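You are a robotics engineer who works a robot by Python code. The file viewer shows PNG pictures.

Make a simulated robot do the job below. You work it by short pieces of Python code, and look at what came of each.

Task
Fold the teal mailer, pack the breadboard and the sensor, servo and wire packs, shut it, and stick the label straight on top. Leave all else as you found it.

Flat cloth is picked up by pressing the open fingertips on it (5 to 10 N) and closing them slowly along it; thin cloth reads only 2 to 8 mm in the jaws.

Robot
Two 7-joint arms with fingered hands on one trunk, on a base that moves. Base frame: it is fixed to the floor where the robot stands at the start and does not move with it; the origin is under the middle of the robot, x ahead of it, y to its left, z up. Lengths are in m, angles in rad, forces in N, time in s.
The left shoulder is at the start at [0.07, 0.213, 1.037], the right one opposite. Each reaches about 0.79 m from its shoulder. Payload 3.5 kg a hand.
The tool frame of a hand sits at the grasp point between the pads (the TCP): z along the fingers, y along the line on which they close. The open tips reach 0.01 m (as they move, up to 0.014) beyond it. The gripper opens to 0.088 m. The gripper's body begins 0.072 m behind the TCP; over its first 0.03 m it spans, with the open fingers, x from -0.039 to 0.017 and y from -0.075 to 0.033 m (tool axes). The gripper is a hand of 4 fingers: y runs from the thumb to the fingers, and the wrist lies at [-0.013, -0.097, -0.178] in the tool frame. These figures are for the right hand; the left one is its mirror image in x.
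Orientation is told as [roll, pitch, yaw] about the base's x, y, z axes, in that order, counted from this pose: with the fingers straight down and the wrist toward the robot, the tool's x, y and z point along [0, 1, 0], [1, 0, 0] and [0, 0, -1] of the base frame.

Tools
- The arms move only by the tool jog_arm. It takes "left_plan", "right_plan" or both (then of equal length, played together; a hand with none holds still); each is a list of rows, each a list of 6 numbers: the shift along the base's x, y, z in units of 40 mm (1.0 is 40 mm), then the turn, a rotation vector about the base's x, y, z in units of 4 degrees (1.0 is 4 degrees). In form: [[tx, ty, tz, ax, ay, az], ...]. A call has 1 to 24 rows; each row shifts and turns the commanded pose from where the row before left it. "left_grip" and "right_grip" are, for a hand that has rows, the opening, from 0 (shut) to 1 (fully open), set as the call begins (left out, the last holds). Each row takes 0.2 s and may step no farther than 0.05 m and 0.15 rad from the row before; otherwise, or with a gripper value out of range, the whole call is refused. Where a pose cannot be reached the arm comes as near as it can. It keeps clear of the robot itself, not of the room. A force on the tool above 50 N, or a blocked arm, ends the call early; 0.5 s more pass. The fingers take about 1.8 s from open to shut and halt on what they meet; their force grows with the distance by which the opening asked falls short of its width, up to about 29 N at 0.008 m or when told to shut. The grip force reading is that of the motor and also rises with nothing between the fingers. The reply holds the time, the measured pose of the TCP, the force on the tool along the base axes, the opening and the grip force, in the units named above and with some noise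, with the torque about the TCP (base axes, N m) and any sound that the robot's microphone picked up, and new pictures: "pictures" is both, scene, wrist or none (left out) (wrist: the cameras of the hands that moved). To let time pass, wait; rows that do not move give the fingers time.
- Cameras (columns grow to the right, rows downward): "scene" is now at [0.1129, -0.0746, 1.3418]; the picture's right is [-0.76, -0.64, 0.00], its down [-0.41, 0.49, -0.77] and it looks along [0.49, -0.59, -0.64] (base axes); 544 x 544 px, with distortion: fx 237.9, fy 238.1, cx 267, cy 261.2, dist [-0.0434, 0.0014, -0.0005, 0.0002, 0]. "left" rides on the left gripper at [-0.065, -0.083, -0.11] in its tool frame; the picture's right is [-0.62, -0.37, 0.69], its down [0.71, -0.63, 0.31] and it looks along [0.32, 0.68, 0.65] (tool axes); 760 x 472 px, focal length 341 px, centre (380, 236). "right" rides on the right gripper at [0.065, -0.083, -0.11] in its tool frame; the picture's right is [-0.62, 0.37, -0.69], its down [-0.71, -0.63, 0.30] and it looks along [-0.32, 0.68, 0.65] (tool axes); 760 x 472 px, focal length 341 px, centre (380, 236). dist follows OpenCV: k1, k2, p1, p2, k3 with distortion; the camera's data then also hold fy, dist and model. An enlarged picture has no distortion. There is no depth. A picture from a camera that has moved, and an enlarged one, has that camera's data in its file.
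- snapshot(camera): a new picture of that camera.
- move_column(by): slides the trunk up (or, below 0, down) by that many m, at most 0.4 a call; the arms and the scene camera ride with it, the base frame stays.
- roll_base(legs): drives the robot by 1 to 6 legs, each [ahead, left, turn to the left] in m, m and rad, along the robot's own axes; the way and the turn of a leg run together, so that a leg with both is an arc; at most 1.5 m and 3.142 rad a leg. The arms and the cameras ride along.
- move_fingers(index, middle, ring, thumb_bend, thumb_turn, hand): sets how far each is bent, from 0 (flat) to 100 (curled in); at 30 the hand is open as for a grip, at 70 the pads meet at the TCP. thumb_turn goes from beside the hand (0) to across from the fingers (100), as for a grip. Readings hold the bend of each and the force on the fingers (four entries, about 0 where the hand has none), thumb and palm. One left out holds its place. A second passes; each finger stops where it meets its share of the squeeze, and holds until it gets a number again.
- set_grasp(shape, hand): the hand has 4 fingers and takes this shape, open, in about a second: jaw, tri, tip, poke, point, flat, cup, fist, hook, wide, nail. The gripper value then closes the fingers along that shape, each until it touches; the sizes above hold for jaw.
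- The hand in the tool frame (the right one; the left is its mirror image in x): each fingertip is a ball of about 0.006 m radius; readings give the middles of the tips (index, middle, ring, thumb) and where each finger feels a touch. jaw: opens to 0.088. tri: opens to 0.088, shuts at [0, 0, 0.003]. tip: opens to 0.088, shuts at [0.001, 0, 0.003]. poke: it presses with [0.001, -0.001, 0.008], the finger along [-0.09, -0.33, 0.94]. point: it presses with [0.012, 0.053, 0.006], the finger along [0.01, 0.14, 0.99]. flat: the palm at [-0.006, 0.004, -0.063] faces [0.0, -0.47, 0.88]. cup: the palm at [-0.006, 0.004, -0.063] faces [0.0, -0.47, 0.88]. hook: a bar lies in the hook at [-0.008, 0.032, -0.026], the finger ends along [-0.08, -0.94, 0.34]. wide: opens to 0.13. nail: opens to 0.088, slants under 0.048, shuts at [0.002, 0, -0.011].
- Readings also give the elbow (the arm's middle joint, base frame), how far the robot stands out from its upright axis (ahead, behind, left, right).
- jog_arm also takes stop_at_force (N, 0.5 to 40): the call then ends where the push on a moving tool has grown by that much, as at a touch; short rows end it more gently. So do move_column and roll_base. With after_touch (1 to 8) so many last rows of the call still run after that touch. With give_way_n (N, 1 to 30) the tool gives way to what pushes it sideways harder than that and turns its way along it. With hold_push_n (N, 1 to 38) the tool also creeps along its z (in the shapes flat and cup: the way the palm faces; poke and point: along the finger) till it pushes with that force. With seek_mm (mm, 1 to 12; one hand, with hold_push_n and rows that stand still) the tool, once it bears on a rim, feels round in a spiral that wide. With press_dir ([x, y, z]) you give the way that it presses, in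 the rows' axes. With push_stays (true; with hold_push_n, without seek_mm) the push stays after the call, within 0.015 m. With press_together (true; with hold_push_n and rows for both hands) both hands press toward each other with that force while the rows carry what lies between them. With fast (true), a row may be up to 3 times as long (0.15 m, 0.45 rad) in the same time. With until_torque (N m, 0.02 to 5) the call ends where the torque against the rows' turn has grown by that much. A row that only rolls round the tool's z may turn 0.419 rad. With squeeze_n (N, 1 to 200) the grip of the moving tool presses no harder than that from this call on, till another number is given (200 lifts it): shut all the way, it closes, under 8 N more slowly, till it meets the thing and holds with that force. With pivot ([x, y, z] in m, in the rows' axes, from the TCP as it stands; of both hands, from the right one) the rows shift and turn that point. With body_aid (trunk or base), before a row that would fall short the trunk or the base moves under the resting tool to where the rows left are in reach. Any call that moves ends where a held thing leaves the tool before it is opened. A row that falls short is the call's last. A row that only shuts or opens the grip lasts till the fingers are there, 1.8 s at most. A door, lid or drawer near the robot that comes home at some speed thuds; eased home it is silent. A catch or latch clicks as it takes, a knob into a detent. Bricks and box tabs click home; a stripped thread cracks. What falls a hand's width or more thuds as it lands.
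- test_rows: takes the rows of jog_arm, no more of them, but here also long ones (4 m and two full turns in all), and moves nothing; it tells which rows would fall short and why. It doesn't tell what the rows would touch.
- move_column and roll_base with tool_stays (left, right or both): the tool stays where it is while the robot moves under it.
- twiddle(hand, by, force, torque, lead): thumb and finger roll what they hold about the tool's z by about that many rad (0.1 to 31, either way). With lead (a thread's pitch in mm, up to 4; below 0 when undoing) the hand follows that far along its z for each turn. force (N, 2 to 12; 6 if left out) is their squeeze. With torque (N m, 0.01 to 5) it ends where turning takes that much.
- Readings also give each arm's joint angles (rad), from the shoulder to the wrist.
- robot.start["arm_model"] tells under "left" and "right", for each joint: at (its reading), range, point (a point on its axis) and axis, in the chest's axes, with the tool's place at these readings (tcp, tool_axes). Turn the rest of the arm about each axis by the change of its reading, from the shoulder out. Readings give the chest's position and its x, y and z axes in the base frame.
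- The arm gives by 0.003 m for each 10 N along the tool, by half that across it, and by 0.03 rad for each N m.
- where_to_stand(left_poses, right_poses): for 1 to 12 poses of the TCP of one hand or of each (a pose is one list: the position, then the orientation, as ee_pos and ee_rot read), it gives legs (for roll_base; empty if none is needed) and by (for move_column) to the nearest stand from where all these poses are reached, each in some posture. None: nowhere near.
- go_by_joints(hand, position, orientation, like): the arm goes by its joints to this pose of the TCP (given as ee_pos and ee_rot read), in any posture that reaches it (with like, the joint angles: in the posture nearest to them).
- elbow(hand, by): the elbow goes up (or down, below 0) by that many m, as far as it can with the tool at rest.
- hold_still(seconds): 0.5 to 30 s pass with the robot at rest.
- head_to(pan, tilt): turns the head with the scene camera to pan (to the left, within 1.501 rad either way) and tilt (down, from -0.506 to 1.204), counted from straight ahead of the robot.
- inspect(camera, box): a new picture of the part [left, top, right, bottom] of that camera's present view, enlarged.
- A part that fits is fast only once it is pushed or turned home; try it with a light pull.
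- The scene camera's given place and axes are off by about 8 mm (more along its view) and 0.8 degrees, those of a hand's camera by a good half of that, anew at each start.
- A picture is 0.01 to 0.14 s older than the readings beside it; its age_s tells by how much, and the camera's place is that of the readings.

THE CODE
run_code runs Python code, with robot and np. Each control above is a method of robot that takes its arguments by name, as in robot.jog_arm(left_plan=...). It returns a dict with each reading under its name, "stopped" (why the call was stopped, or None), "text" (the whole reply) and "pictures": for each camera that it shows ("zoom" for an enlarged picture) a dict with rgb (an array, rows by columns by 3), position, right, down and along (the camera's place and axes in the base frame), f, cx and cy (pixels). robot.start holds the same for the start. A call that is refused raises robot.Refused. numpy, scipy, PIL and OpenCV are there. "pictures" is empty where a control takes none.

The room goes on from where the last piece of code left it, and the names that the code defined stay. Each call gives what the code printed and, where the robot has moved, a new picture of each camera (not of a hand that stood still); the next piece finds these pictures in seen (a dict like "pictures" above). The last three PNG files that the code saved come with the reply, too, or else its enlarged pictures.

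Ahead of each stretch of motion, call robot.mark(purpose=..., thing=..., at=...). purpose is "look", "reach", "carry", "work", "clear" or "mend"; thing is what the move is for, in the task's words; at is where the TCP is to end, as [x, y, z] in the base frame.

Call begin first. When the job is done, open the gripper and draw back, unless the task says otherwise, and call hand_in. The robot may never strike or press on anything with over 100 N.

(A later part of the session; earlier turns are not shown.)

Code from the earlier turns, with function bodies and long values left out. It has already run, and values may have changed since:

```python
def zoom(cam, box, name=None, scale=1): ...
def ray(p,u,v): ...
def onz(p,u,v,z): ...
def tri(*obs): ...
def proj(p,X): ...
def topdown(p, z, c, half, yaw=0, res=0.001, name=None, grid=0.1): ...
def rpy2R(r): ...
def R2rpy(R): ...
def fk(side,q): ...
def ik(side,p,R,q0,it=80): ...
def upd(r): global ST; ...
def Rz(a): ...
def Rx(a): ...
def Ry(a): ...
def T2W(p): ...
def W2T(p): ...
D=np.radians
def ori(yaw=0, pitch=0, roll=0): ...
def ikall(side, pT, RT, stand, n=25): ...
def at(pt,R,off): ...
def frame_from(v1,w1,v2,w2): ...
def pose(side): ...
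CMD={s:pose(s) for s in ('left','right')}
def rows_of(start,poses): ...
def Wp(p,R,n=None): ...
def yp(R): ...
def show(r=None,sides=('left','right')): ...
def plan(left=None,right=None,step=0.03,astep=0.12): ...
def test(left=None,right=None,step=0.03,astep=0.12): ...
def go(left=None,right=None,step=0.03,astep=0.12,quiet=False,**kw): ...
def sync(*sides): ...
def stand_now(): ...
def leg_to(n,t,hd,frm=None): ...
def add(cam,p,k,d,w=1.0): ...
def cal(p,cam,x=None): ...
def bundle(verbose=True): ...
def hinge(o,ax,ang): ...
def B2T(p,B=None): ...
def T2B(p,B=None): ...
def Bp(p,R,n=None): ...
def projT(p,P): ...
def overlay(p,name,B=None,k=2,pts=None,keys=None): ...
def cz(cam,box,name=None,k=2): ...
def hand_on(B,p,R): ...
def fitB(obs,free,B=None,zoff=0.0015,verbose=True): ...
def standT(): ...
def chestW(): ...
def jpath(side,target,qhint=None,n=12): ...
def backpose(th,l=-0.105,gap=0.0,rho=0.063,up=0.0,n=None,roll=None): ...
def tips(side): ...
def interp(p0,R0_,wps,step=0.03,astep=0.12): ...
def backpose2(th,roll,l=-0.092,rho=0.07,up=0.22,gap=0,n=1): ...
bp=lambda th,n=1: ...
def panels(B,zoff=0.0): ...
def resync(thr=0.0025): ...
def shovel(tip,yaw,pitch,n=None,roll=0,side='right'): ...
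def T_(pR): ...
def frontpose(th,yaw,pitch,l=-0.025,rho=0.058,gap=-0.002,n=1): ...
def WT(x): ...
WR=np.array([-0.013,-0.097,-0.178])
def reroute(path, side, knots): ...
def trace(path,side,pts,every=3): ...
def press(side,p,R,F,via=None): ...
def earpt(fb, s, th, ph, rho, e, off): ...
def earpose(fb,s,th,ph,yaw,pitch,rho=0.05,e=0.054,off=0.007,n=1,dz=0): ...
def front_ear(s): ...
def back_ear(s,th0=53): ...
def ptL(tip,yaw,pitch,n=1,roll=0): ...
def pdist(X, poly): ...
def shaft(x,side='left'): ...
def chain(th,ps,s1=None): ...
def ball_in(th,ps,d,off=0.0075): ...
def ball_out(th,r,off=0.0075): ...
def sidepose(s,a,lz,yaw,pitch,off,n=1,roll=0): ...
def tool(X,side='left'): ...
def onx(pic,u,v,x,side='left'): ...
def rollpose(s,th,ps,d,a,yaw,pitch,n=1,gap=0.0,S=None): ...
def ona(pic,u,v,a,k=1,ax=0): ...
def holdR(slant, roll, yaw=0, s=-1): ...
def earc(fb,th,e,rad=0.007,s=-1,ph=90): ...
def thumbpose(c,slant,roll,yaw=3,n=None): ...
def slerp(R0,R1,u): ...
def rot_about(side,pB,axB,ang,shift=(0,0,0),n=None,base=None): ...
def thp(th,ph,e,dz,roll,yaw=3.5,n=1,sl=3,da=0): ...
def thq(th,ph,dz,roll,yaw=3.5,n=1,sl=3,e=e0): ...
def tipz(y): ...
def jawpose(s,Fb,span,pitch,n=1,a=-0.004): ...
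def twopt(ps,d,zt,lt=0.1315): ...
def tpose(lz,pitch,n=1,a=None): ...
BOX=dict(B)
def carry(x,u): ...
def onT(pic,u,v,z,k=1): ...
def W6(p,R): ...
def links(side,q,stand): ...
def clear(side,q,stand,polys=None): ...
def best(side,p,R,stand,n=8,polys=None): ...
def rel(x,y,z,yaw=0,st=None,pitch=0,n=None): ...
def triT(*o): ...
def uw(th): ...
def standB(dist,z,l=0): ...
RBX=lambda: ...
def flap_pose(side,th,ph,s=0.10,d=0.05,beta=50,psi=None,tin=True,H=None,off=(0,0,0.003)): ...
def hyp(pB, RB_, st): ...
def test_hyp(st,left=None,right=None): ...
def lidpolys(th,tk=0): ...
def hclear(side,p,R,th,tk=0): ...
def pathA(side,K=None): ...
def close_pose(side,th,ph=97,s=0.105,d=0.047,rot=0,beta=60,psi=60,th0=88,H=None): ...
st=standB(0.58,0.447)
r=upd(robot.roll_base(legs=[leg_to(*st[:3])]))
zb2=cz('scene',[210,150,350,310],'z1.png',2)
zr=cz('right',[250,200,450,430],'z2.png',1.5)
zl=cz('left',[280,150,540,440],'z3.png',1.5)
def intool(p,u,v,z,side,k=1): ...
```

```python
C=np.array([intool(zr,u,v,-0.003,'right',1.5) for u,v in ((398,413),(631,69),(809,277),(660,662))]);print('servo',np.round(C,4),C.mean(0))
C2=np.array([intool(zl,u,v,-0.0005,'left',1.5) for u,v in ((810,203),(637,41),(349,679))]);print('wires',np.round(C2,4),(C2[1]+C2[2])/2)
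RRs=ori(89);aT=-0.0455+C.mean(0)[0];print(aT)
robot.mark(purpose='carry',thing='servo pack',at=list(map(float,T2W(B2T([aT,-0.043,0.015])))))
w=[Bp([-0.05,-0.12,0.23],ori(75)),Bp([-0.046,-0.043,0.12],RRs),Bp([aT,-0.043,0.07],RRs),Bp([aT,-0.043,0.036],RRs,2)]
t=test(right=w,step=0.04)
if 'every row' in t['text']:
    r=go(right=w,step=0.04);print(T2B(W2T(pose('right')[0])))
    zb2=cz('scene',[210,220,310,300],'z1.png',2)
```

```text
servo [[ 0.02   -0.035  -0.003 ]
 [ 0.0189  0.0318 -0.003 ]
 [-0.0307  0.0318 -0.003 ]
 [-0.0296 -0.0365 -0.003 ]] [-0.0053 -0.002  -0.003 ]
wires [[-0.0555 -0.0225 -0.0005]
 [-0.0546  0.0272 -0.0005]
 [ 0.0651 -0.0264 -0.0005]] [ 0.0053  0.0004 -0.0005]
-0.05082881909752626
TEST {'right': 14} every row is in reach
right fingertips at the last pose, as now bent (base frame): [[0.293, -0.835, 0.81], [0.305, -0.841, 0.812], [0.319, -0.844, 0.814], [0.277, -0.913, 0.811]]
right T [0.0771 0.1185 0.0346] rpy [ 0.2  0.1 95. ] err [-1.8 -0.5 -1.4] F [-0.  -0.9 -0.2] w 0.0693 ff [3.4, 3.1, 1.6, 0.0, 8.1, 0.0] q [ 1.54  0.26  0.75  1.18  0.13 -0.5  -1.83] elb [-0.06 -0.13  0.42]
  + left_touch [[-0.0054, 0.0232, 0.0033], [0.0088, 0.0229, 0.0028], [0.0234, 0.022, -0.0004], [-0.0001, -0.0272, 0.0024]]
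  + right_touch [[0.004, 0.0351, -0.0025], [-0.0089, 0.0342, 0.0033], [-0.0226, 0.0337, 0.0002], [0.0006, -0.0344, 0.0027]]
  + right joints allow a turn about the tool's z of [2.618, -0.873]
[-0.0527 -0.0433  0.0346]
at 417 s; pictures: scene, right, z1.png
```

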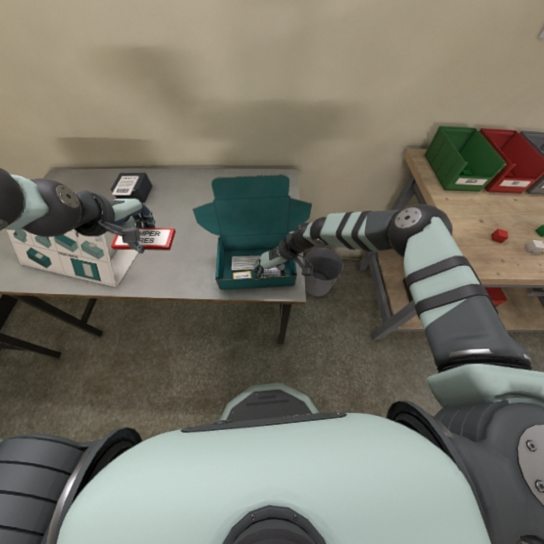

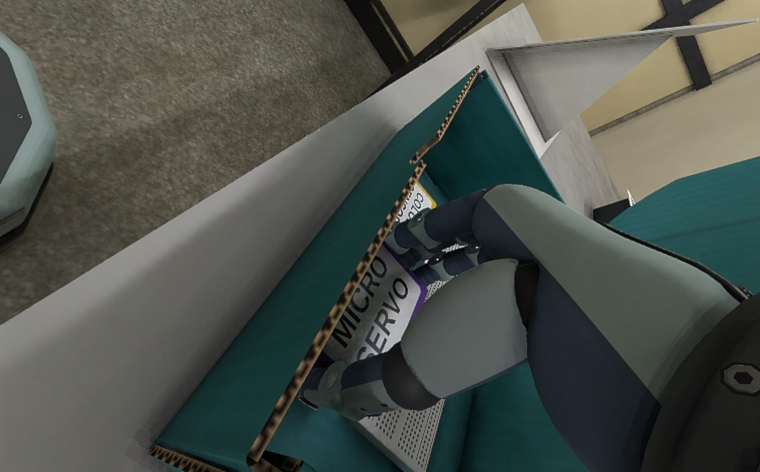

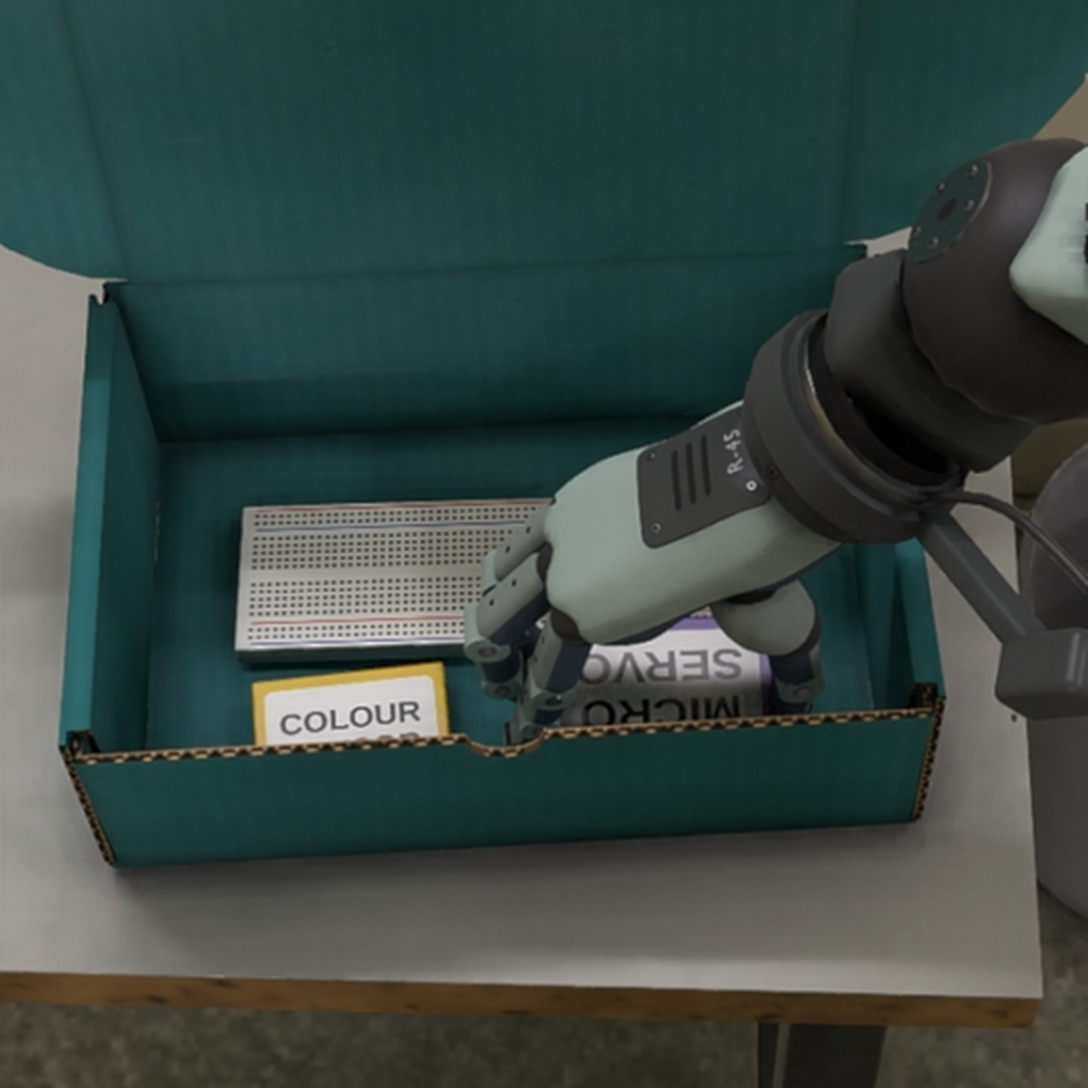

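```python
r=go(right=[Bp([aT,-0.043,0.021],RRs,2),Bp([aT+0.006,-0.043,0.019],RRs,2),Bp([aT+0.006,-0.043,0.009],RRs,4)],stop_at_force=2.5)
pB=T2B(W2T(pose('right')[0]));print(pB)
if r['stopped'] and pB[2]<0.018:
    pre=flap_pose('right',94,0,s=0.105,beta=60,d=0.115)
    robot.mark(purpose='clear',thing='servo pack',at=list(map(float,Bp(*pre)[0])))
    go(right=[Bp(pB+[0,0,0.0008],RRs,3)],right_grip=0.93)
    go(right=[Bp(pB+[0,0,0.03],RRs,2),Bp(pB+[0,0,0.115],RRs)],quiet=True)
    RLw=ori(-1.5)
    wl=[Bp([-0.04,0.12,0.26],ori(-4)),Bp([0.008,-0.001,0.15],RLw),Bp([0.016,-0.001,0.08],RLw),Bp([0.016,-0.001,0.038],RLw,2)]
    wr=[Bp([-0.03,-0.2,0.19],slerp(RRs,pre[1],0.45)),Bp([0.04,-0.25,0.19],slerp(RRs,pre[1],0.85)),Bp(pre[0]+[-0.004,-0.005,0],pre[1])]
    t=test(left=wl,right=wr,step=0.04)
    if 'every row' in t['text']:
        robot.mark(purpose='carry',thing='wire pack',at=list(map(float,wl[-1][0])))
        r=go(left=wl,right=wr,step=0.04,right_grip=0.5)
        zb2=cz('scene',[210,220,310,300],'z1.png',2)
```

```text
STOPPED: stopped in row 8 (right hand): the force on the tool changed by as much as was asked; the commanded pose now lies on the row's line, as far along as the tool got
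right T [0.0847 0.1193 0.0133] rpy [ 0.2  0.1 94.9] err [-0.2 -0.3  4.3] F [0.7 0.5 1. ] w 0.0691 ff [2.7, 3.6, 1.9, 0.0, 8.1, 0.0] q [ 1.47  0.22  0.74  1.07  0.1  -0.53 -1.83] elb [-0.06 -0.11  0.4 ]
  + left_touch [[-0.0055, 0.0232, 0.003], [0.009, 0.0228, 0.0035], [0.0228, 0.0216, -0.0004], [-0.0001, -0.0272, 0.002]]
  + right_touch [[0.0063, 0.0346, -0.0025], [-0.0087, 0.0345, 0.0031], [-0.0231, 0.0337, 0.0001], [0.0, -0.0342, 0.0027]]
  + right joints allow a turn about the tool's z of [2.618, -0.524]
  + stopped in row 8 (right hand) the force on the tool changed by as much as was asked; the commanded pose now lies on the row's line, as far along as the tool got
[-0.0451 -0.0433  0.0133]
right T [0.0838 0.1195 0.0153] rpy [-0.2 -0.3 94.9] err [-0.9  0.2  1.2] F [ 0.2  0.2 -0.3] w 0.0792 ff [0.0, 0.1, 0.1, 0.0, 0.0, 0.0] q [ 1.48  0.23  0.74  1.09  0.09 -0.52 -1.84] elb [-0.06 -0.12  0.4 ]
  + left_touch [[-0.0047, 0.0229, 0.0024], [0.0081, 0.0231, 0.003], [0.0229, 0.0218, -0.0004], [-0.0004, -0.0276, 0.0024]]
  + right joints allow a turn about the tool's z of [2.618, -0.524]
TEST {'left': 17, 'right': 17} every row is in reach
left fingertips at the last pose, as now bent (base frame): [[0.386, -0.864, 0.815], [0.39, -0.85, 0.815], [0.393, -0.837, 0.818], [0.332, -0.844, 0.816]]
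right fingertips at the last pose, as now bent (base frame): [[0.42, -1.1, 0.965], [0.42, -1.108, 0.953], [0.418, -1.116, 0.942], [0.331, -1.082, 0.968]]
left T [0.1399 0.165  0.0384] rpy [-0.1 -0.1  4.3] err [-1.1 -2.7  0.4] F [-0.6 -0.3  0. ] w 0.0428 ff [6.3, 3.5, 1.3, 0.0, 11.1, 0.1] q [ 1.59 -0.14  0.69  1.14  0.62  0.29 -0.18] elb [-0.1   0.3   0.43]
right T [ 0.2373 -0.058   0.1855] rpy [60.   3.9  5.9] err [ 0.2 -0.1  0.3] F [-0.2 -0.6 -0.1] w 0.0442 ff [0.1, 0.1, 0.0, 0.0, 0.1, 0.0] q [ 1.36  0.78  1.33  0.93  0.09 -0.65 -0.51] elb [-0.11 -0.27  0.39]
  + left_touch [[-0.005, 0.0231, 0.0032], [0.0109, 0.0233, 0.0034], [0.0221, 0.022, -0.0007], [-0.0005, -0.0268, 0.0022]]
  + left joints allow a turn about the tool's z of [1.396, -0.524]
  + right joints allow a turn about the tool's z of [1.222, -0.524]
at 426 s; pictures: scene, right, left, z1.png
```

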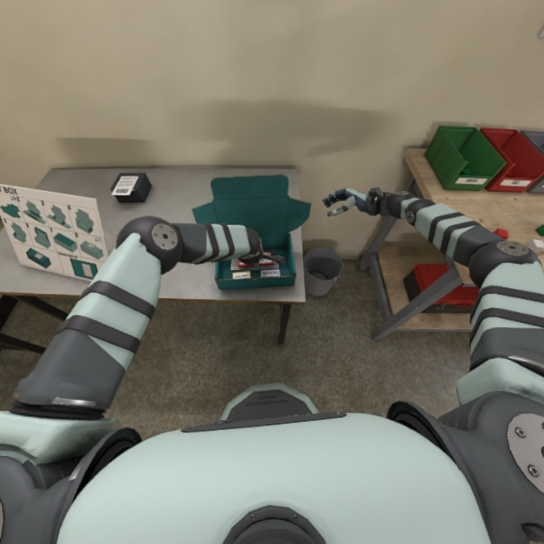

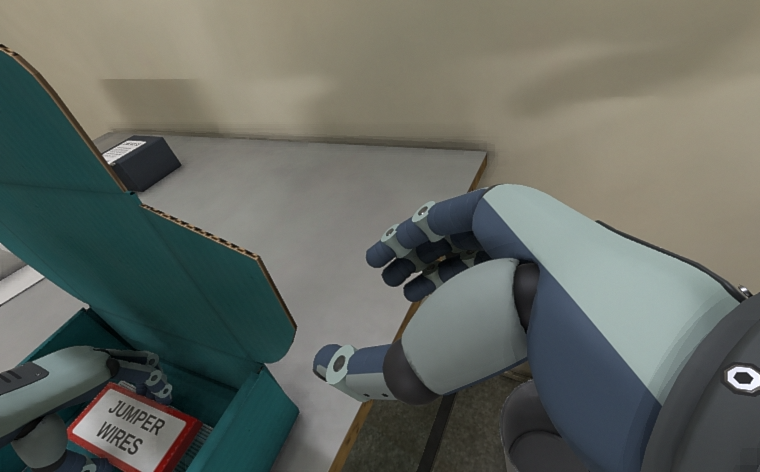

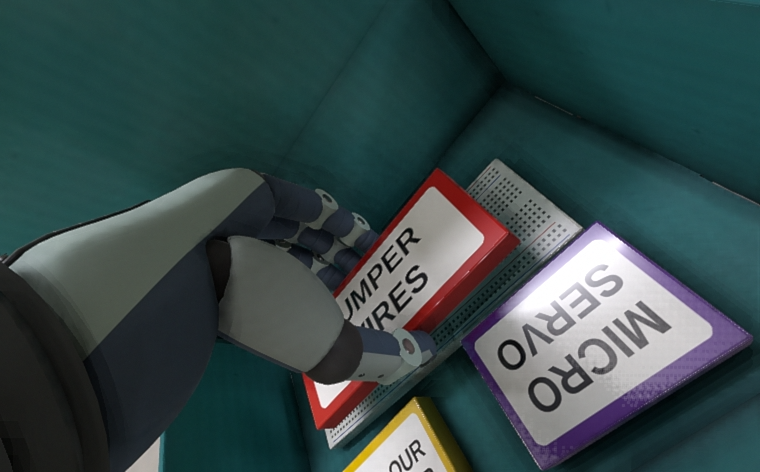

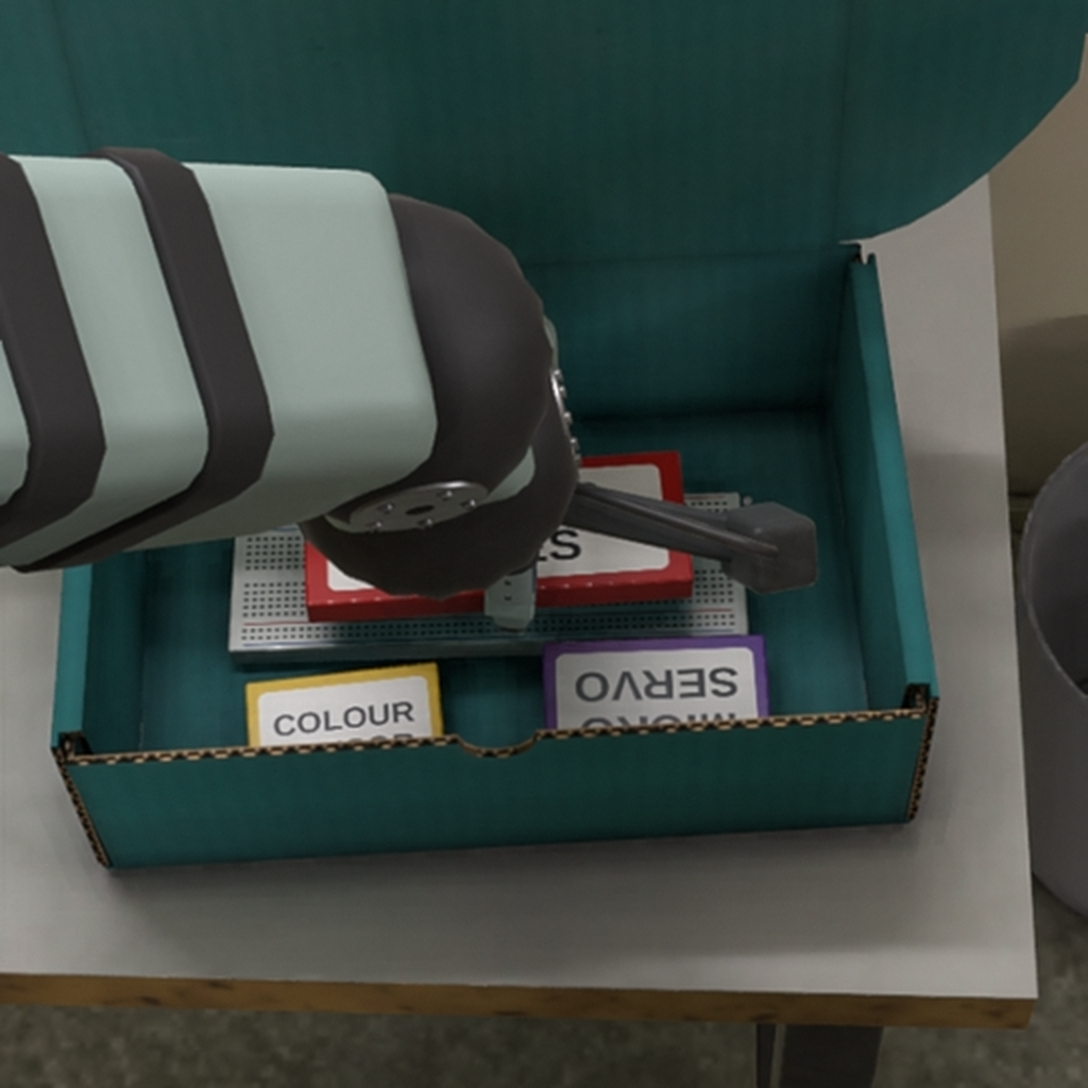

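```python
r=go(left=[Bp([0.017,0.001,0.016],RLw,6)],stop_at_force=2.5)
pB=T2B(W2T(pose('left')[0]));print(pB)
if r['stopped'] and pB[2]<0.028:
    pre=flap_pose('left',94,0,s=0.105,beta=60,d=0.115)
    robot.mark(purpose='clear',thing='wire pack',at=list(map(float,Bp(*pre)[0])))
    go(left=[Bp(pB+[0,0,0.0008],RLw,4)],left_grip=0.68)
    wl=[Bp(pB+[0,0,0.03],RLw,2),Bp(pB+[-0.012,0.01,0.11],RLw),Bp([-0.02,0.17,0.19],slerp(RLw,pre[1],0.45)),Bp([0.03,0.25,0.19],slerp(RLw,pre[1],0.85)),Bp(pre[0]+[-0.004,0.005,0],pre[1])]
    t=test(left=wl,step=0.04)
    if 'every row' in t['text']:
        robot.mark(purpose='reach',thing='mailer side flaps',at=list(map(float,wl[-1][0])))
        r=go(left=wl,step=0.04)
        zb2=cz('scene',[180,160,330,300],'z1.png',2)
        zl=cz('left',[400,130,760,472],'z2.png',1.5);zr=cz('right',[0,130,360,472],'z3.png',1.5)
```

```text
STOPPED: stopped in row 6 (left hand): the force on the tool changed by as much as was asked; the commanded pose now lies on the row's line, as far along as the tool got
left T [0.1416 0.1681 0.0212] rpy [-0.1 -0.1  4.2] err [-0.2 -1.7  5.2] F [-0.   0.6  0.9] w 0.0426 ff [6.2, 4.1, 1.7, 0.0, 11.5, 0.0] q [ 1.54 -0.15  0.66  1.09  0.59  0.29 -0.2 ] elb [-0.11  0.29  0.42]
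  + left_touch [[-0.005, 0.0224, 0.0039], [0.0089, 0.0229, 0.0041], [0.0229, 0.0238, -0.0003], [0.0009, -0.0273, 0.0013]]
  + left joints allow a turn about the tool's z of [1.396, -0.524]
  + stopped in row 6 (left hand) the force on the tool changed by as much as was asked; the commanded pose now lies on the row's line, as far along as the tool got
[ 0.0166 -0.0007  0.0212]
left T [0.1417 0.1683 0.0212] rpy [0.  0.1 4.9] err [ 0.1  0.3 -0.8] F [ 0.  -0.1 -0.3] w 0.0584 ff [0.0, 0.0, 0.0, 0.0, 0.0, 0.0] q [ 1.54 -0.15  0.67  1.08  0.6   0.29 -0.19] elb [-0.11  0.29  0.41]
  + left joints allow a turn about the tool's z of [1.396, -0.524]
TEST {'left': 16} every row is in reach
left fingertips at the last pose, as now bent (base frame): [[0.521, -0.652, 0.965], [0.522, -0.644, 0.954], [0.524, -0.635, 0.942], [0.452, -0.631, 0.967]]
left T [0.1866 0.4118 0.187 ] rpy [-59.9   4.4   6.2] err [-1.3  1.5  1.8] F [ 0.4  0.  -0.1] w 0.0585 ff [0.0, 0.0, 0.0, 0.0, 0.0, 0.1] q [ 1.44  0.7   0.97  0.81 -0.3  -0.71 -0.17] elb [-0.19  0.52  0.4 ]
  + left joints allow a turn about the tool's z of [0.349, -1.222]
at 433 s; pictures: scene, left, z1.png, z2.png, z3.png
```

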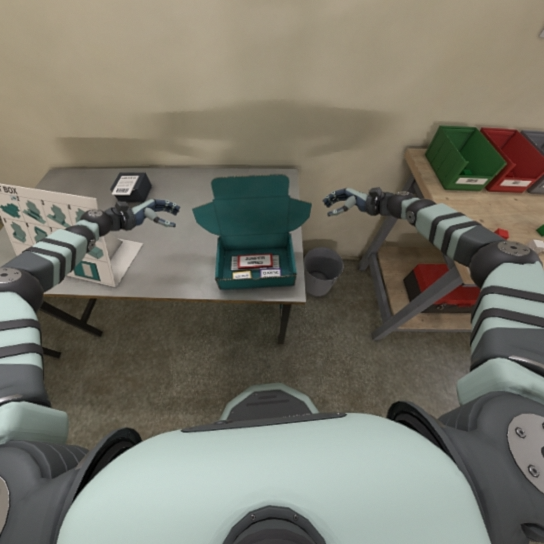

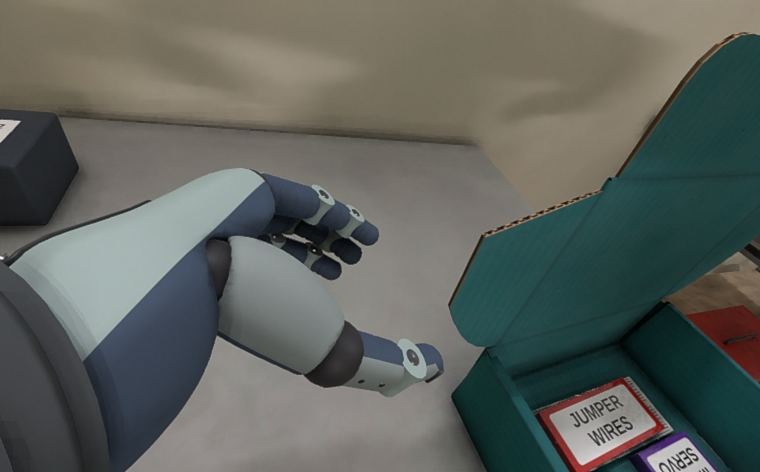

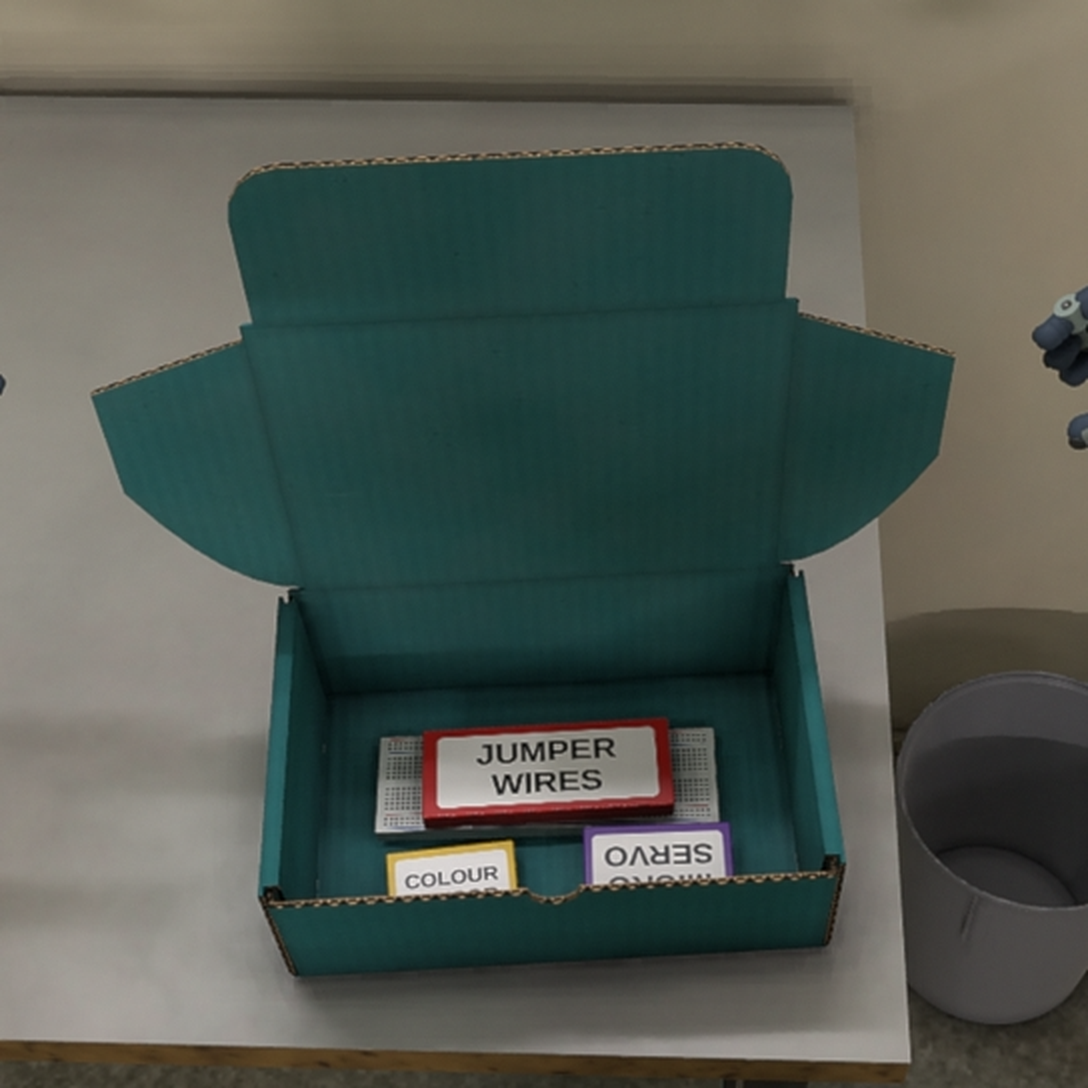

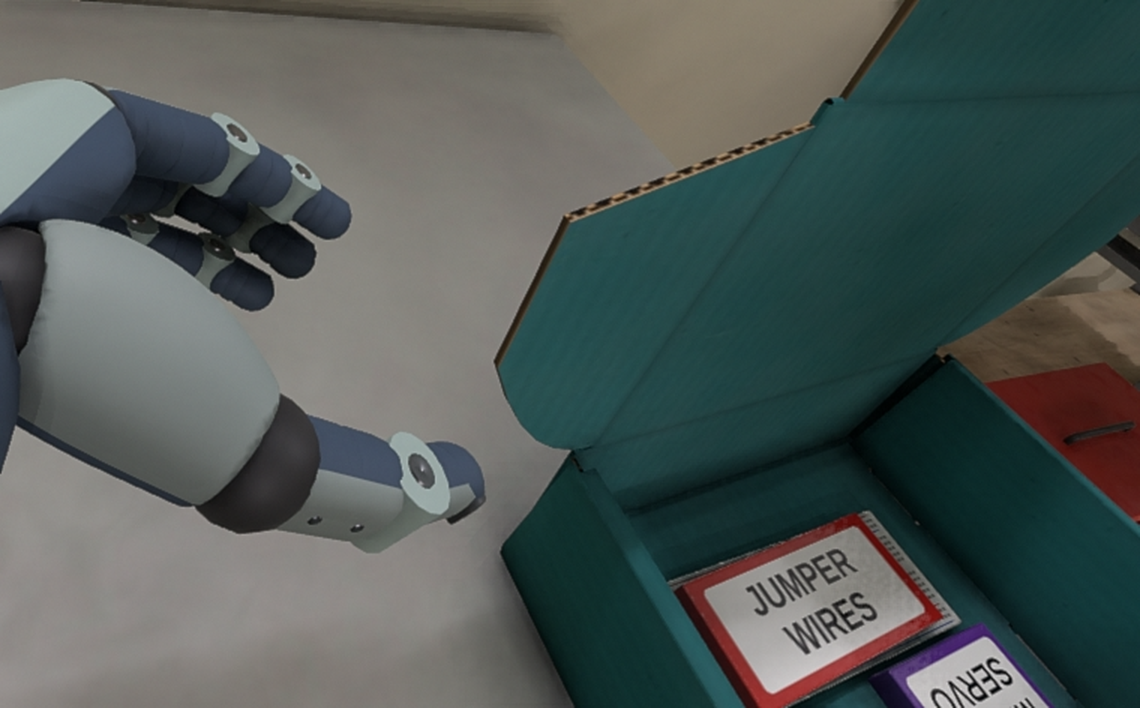

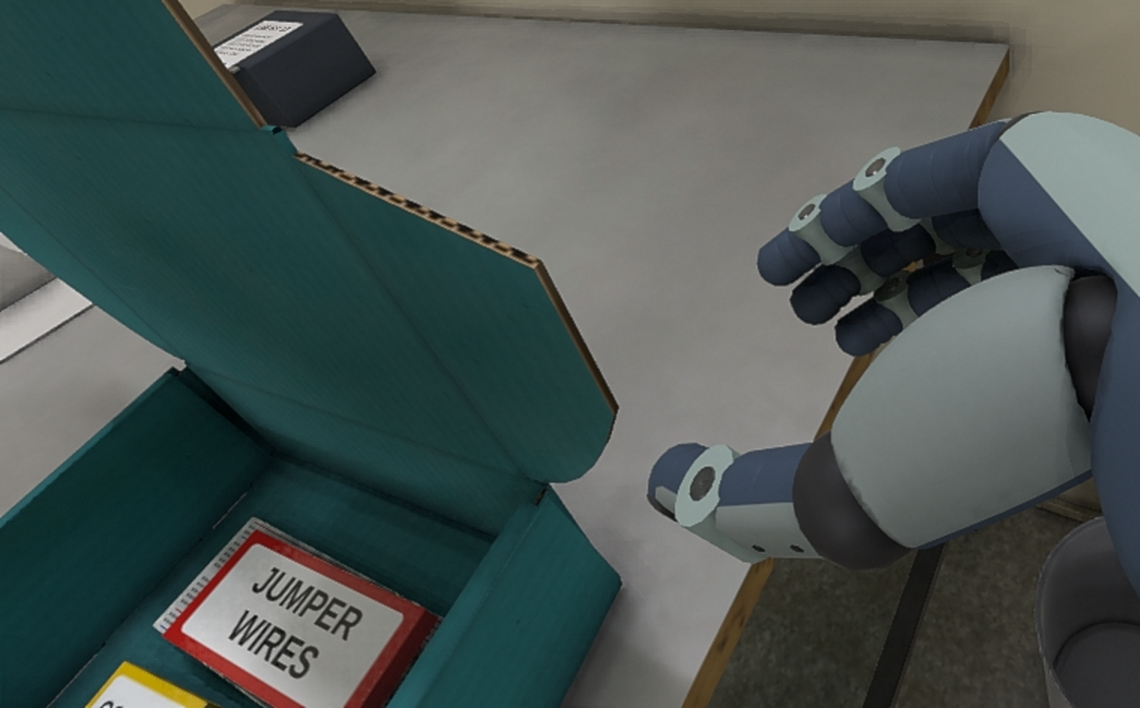

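```python
def triB(*o):
    X,e=tri(*[(p,u/k,v/k) for p,k,u,v in o]);return np.round(T2B(W2T(X)),4),np.round(e,4)
print('L top',triB((zl,1.5,567,217),(zb2,2,92,395)));print('L low',triB((zl,1.5,497,361),(zb2,2,124,490)));print('L lid',triB((zl,1.5,829,100),(zb2,2,243,324)))
print('R top',triB((zr,1.5,539,262),(zb2,2,954,355)));print('R low',triB((zr,1.5,617,408),(zb2,2,937,453)));print('R lid',triB((zr,1.5,278,129),(zb2,2,796,298)))
print('backL',T2B(onT(zl,502,552,0.001,1.5)),'backR',T2B(onT(zr,621,582,0.001,1.5)))
print('wall top back L',triB((zl,1.5,571,453),(zr,1.5,172,368),(zb2,2,279,598)),'R',triB((zl,1.5,950,354),(zr,1.5,550,486),(zb2,2,804,572)))
print('front',T2B(onT(zb2,296,976,0.001,2)),T2B(onT(zb2,829,946,0.001,2)))
```

```text
L top (array([0.0982, 0.1805, 0.2039]), array([0.0017, 0.0017]))
L low (array([0.0944, 0.1804, 0.1496]), array([0.0018, 0.0018]))
L lid (array([0.0994, 0.1114, 0.2358]), array([0.0012, 0.0012]))
R top (array([ 0.0883, -0.1821,  0.2036]), array([0.001, 0.001]))
R low (array([ 0.0842, -0.1822,  0.1487]), array([0.0011, 0.0011]))
R lid (array([ 0.0929, -0.1131,  0.235 ]), array([0.0015, 0.0015]))
backL [0.0847 0.1196 0.001 ] backR [ 0.0748 -0.1246  0.001 ]
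wall top back L (array([0.0827, 0.1229, 0.0818]), array([0.0063, 0.0047, 0.002 ])) R (array([ 0.0797, -0.1262,  0.0819]), array([0.0032, 0.0009, 0.0025]))
front [-0.0783  0.1246  0.001 ] [-0.082  -0.1236  0.001 ]
at 433 s; pictures: none, as the robot has not moved
```

```python
c=B2T([-0.0012,-0.0007,0]);BOX['n'],BOX['t'],BOX['yaw']=c[0],c[1],4.7
HB=np.array([0.0853,0,0.080])
print(triB((zl,1.5,567,217),(zb2,2,92,395))[0],triB((zr,1.5,539,262),(zb2,2,954,355))[0],flap_pose('left',94.3,0,s=0.124,d=0.068,off=(0,0,0))[0])
S_,D_=0.105,0.047
def FP(side,th,ph,psi,d=D_,n=None,beta=60): return Bp(*flap_pose(side,th,ph,s=S_,d=d,beta=beta,psi=psi),n)
wl=[FP('left',94.3,0,0,0.085),FP('left',94.3,0,0,n=3)];wr=[FP('right',94.3,0,0,0.085),FP('right',94.3,0,0,n=3)]
r=go(left=wl,right=wr,left_grip=0.3,right_grip=0.3)
for s in ('left','right'): print(s,np.round(tips(s),4).tolist())
zl=cz('left',[300,150,560,400],'z2.png',1.5);zr=cz('right',[200,150,460,400],'z3.png',1.5)
```

```text
[0.0953 0.1834 0.2039] [ 0.0936 -0.1793  0.2036] [0.0946 0.1808 0.2037]
left T [0.2033 0.337  0.1858] rpy [-59.9   4.5   5. ] err [-0.3  1.3 -0.4] F [-0.1  1.  -1. ] w 0.026 ff [0.1, 0.0, 0.0, 0.0, 0.1, 0.0] q [ 1.48  0.61  0.94  0.92 -0.26 -0.55 -0.16] elb [-0.16  0.5   0.41]
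right T [0.227  0.0128 0.186 ] rpy [59.9  4.1  4.6] err [-3.1  0.8 -0.2] F [-0.2 -0.3 -0.3] w 0.0278 ff [0.0, 0.0, 0.0, 0.0, 0.0, 0.0] q [ 1.38  0.75  1.33  1.12  0.09 -0.42 -0.46] elb [-0.1  -0.26  0.39]
  + left joints allow a turn about the tool's z of [0.524, -1.222]
  + right joints allow a turn about the tool's z of [1.222, -0.698]
left [[0.1125, 0.159, 0.187], [0.1119, 0.1655, 0.1743], [0.1116, 0.1747, 0.1626], [0.0724, 0.1622, 0.186]]
right [[0.1092, -0.1554, 0.1878], [0.1087, -0.1635, 0.176], [0.1087, -0.1723, 0.1637], [0.0709, -0.1593, 0.1868]]
at 435 s; pictures: scene, right, left, z2.png, z3.png
```

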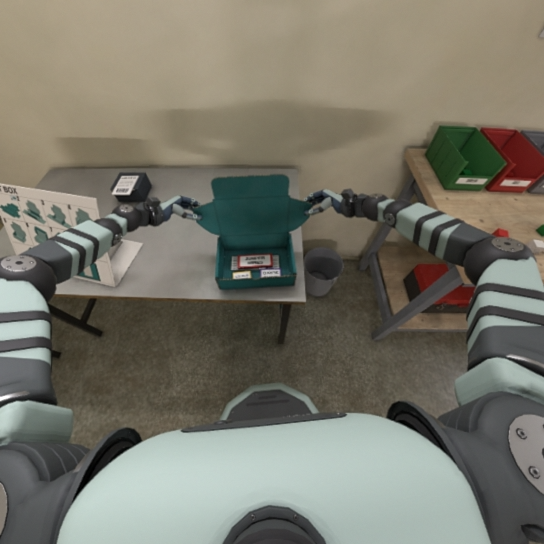

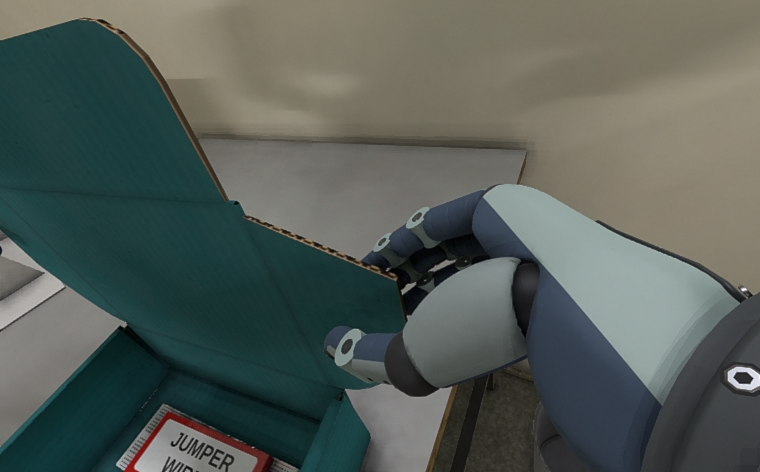

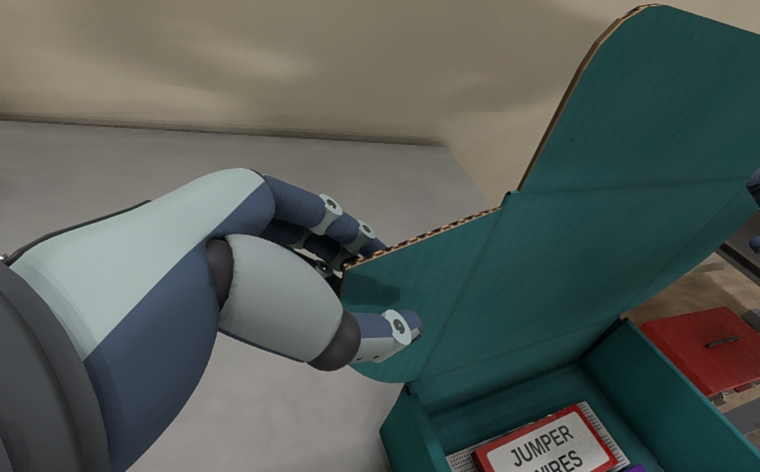

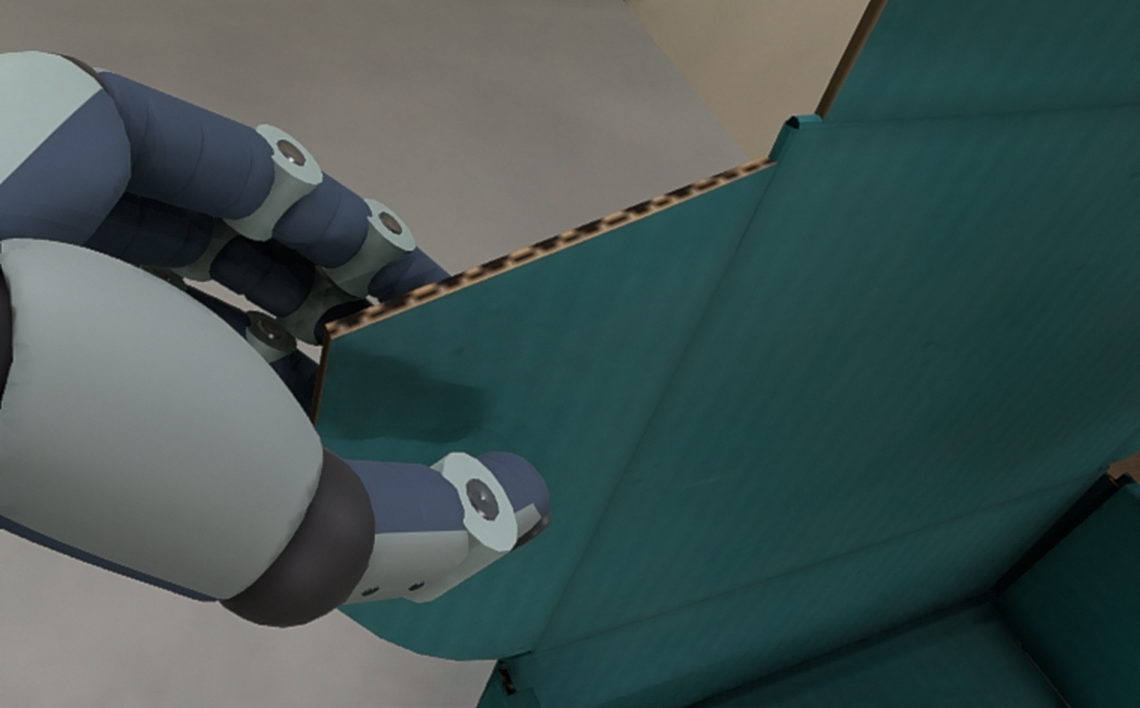

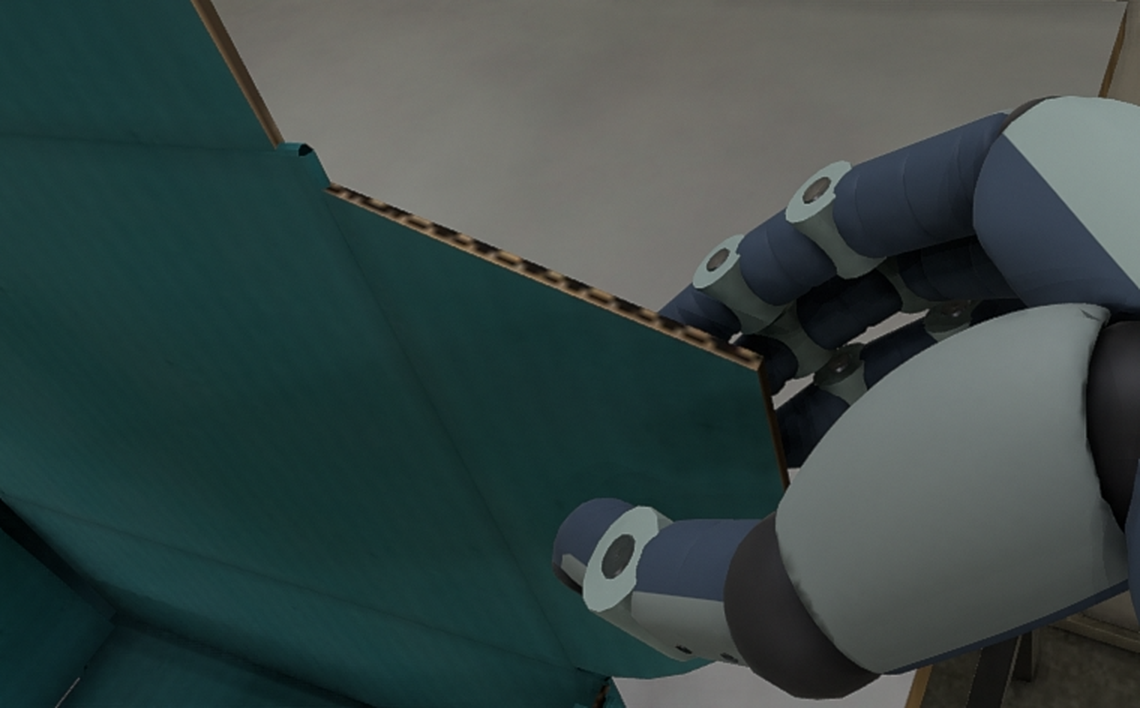

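```python
c=B2T([0.0,0.0018,0]);BOX['n'],BOX['t']=c[0],c[1]
robot.mark(purpose='work',thing='mailer side flaps',at=list(map(float,FP('left',88,97,60)[0])))
r=go(left=[CMD['left']+(6,)],right=[CMD['right']+(6,)],left_grip=0,right_grip=0,squeeze_n=9)
for s in ('left','right'): print(s,np.round(tips(s),4).tolist())
```

```text
left T [0.2026 0.3355 0.1862] rpy [-60.    4.4   5. ] err [-0.9 -0.2 -0. ] F [-0.1 -0.7  0. ] w 0.0001 ff [3.0, 3.5, 1.7, 0.0, 8.6, 0.1] q [ 1.49  0.61  0.94  0.93 -0.26 -0.55 -0.16] elb [-0.16  0.5   0.41]
right T [0.2269 0.0125 0.186 ] rpy [60.   4.1  4.6] err [-3.2  0.6 -0.2] F [0.4 1.2 1.6] w 0.0 ff [6.9, 1.7, 0.0, 0.0, 7.6, 0.0] q [ 1.37  0.75  1.33  1.12  0.08 -0.42 -0.46] elb [-0.1  -0.26  0.39]
  + left_mean force [-0.05, -0.29, 0.01]
  + left_touch [[-0.0048, -0.0011, 0.003], [0.0098, -0.0011, 0.004], [0.0228, -0.001, 0.0016], [-0.0003, -0.0044, 0.0033]]
  + right_mean force [0.28, -0.23, 0.44]
  + right_touch [[0.0048, 0.0, 0.0035], [-0.0091, -0.0004, 0.0038], None, [0.0001, -0.0036, 0.0017]]
  + left joints allow a turn about the tool's z of [0.524, -1.222]
  + right joints allow a turn about the tool's z of [1.222, -0.698]
left [[0.0956, 0.1557, 0.1886], [0.0948, 0.163, 0.176], [0.0954, 0.1716, 0.165], [0.0846, 0.1573, 0.1849]]
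right [[0.0937, -0.1575, 0.1867], [0.0935, -0.1651, 0.1767], [0.0947, -0.1758, 0.1662], [0.0836, -0.1617, 0.1852]]
at 438 s; pictures: scene, right, left
```

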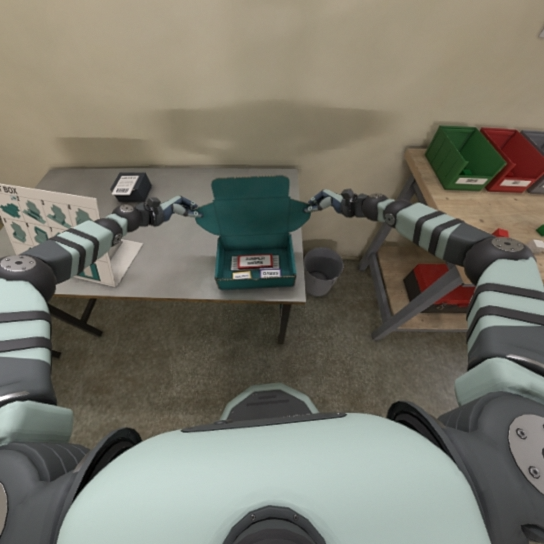

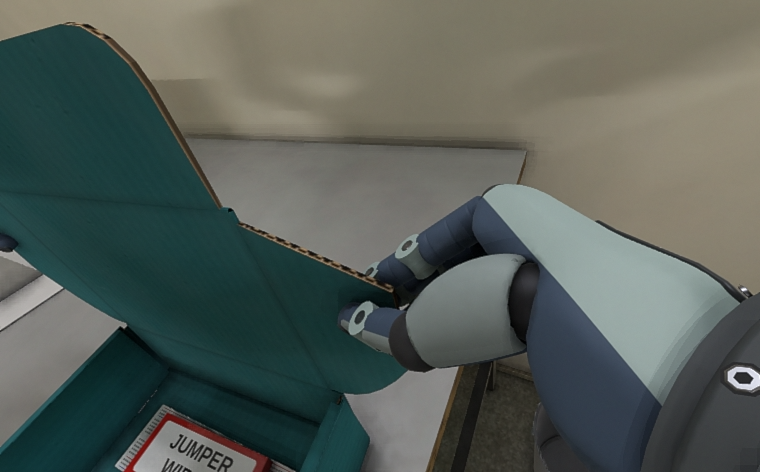

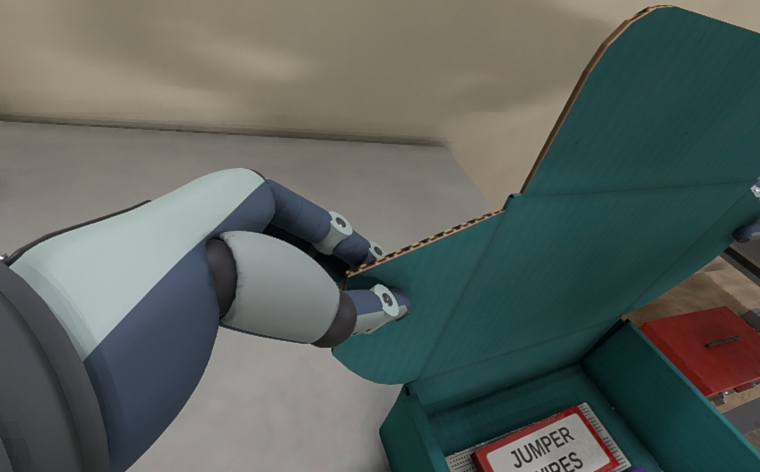

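```python
S_,D_=0.1065,0.0455;OFF=(0,-0.0025,0.003)
def FP(side,th,ph,psi,d=None,n=1,beta=60): return Bp(*flap_pose(side,th,ph,s=S_,d=d or D_,beta=beta,psi=psi,off=OFF),n)
psi_of=lambda ph: float(np.interp(ph,[0,10,20,35,66,97],[0,13,21,30,46,60]))
K=[(92.5,ph) for ph in (4,9,14,20,26,32,38,45)]
wl=[FP('left',th,ph,psi_of(ph)) for th,ph in K];wr=[FP('right',th,ph,psi_of(ph)) for th,ph in K]
r=go(left=wl,right=wr,stop_at_force=9)
for s in ('left','right'): print(s,np.round(tips(s),4).tolist())
zb2=cz('scene',[180,160,330,300],'z1.png',2)
```

```text
left T [0.168  0.3245 0.19  ] rpy [-58.3   2.1  40.4] err [-1.8  3.8  0.7] F [-1.8  4.9  0.3] w 0.0001 ff [5.5, 4.4, 0.9, 0.0, 7.5, 0.0] q [ 1.59  0.81  0.98  1.71 -0.07  0.57 -0.09] elb [-0.2   0.54  0.43]
right T [0.1928 0.0219 0.1903] rpy [ 58.2   1.7 -31.1] err [-1.4 -2.8  1. ] F [ 0.3 -4.9  0. ] w 0.0 ff [7.3, 2.5, 0.5, 0.0, 8.0, 0.1] q [ 1.3   0.89  1.4   1.78  0.03  0.7  -0.28] elb [-0.13 -0.29  0.38]
  + left_touch [[-0.0055, 0.0012, 0.0039], [0.0082, 0.0003, 0.0042], [0.0236, -0.0031, 0.0005], [0.0001, -0.0028, 0.0021]]
  + right_touch [[0.0047, 0.0004, 0.0033], [-0.0103, 0.0011, 0.003], [-0.023, 0.002, -0.0014], [-0.0013, -0.0016, 0.0025]]
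  + left joints allow a turn about the tool's z of [1.571, -1.92]
  + right joints allow a turn about the tool's z of [1.92, -4.189]
left [[0.0642, 0.1509, 0.1924], [0.0576, 0.1564, 0.18], [0.0509, 0.1631, 0.1707], [0.0528, 0.1474, 0.1895]]
right [[0.0634, -0.1486, 0.1926], [0.0594, -0.1568, 0.18], [0.054, -0.1658, 0.1711], [0.0526, -0.1462, 0.1891]]
at 440 s; pictures: scene, right, left, z1.png
```

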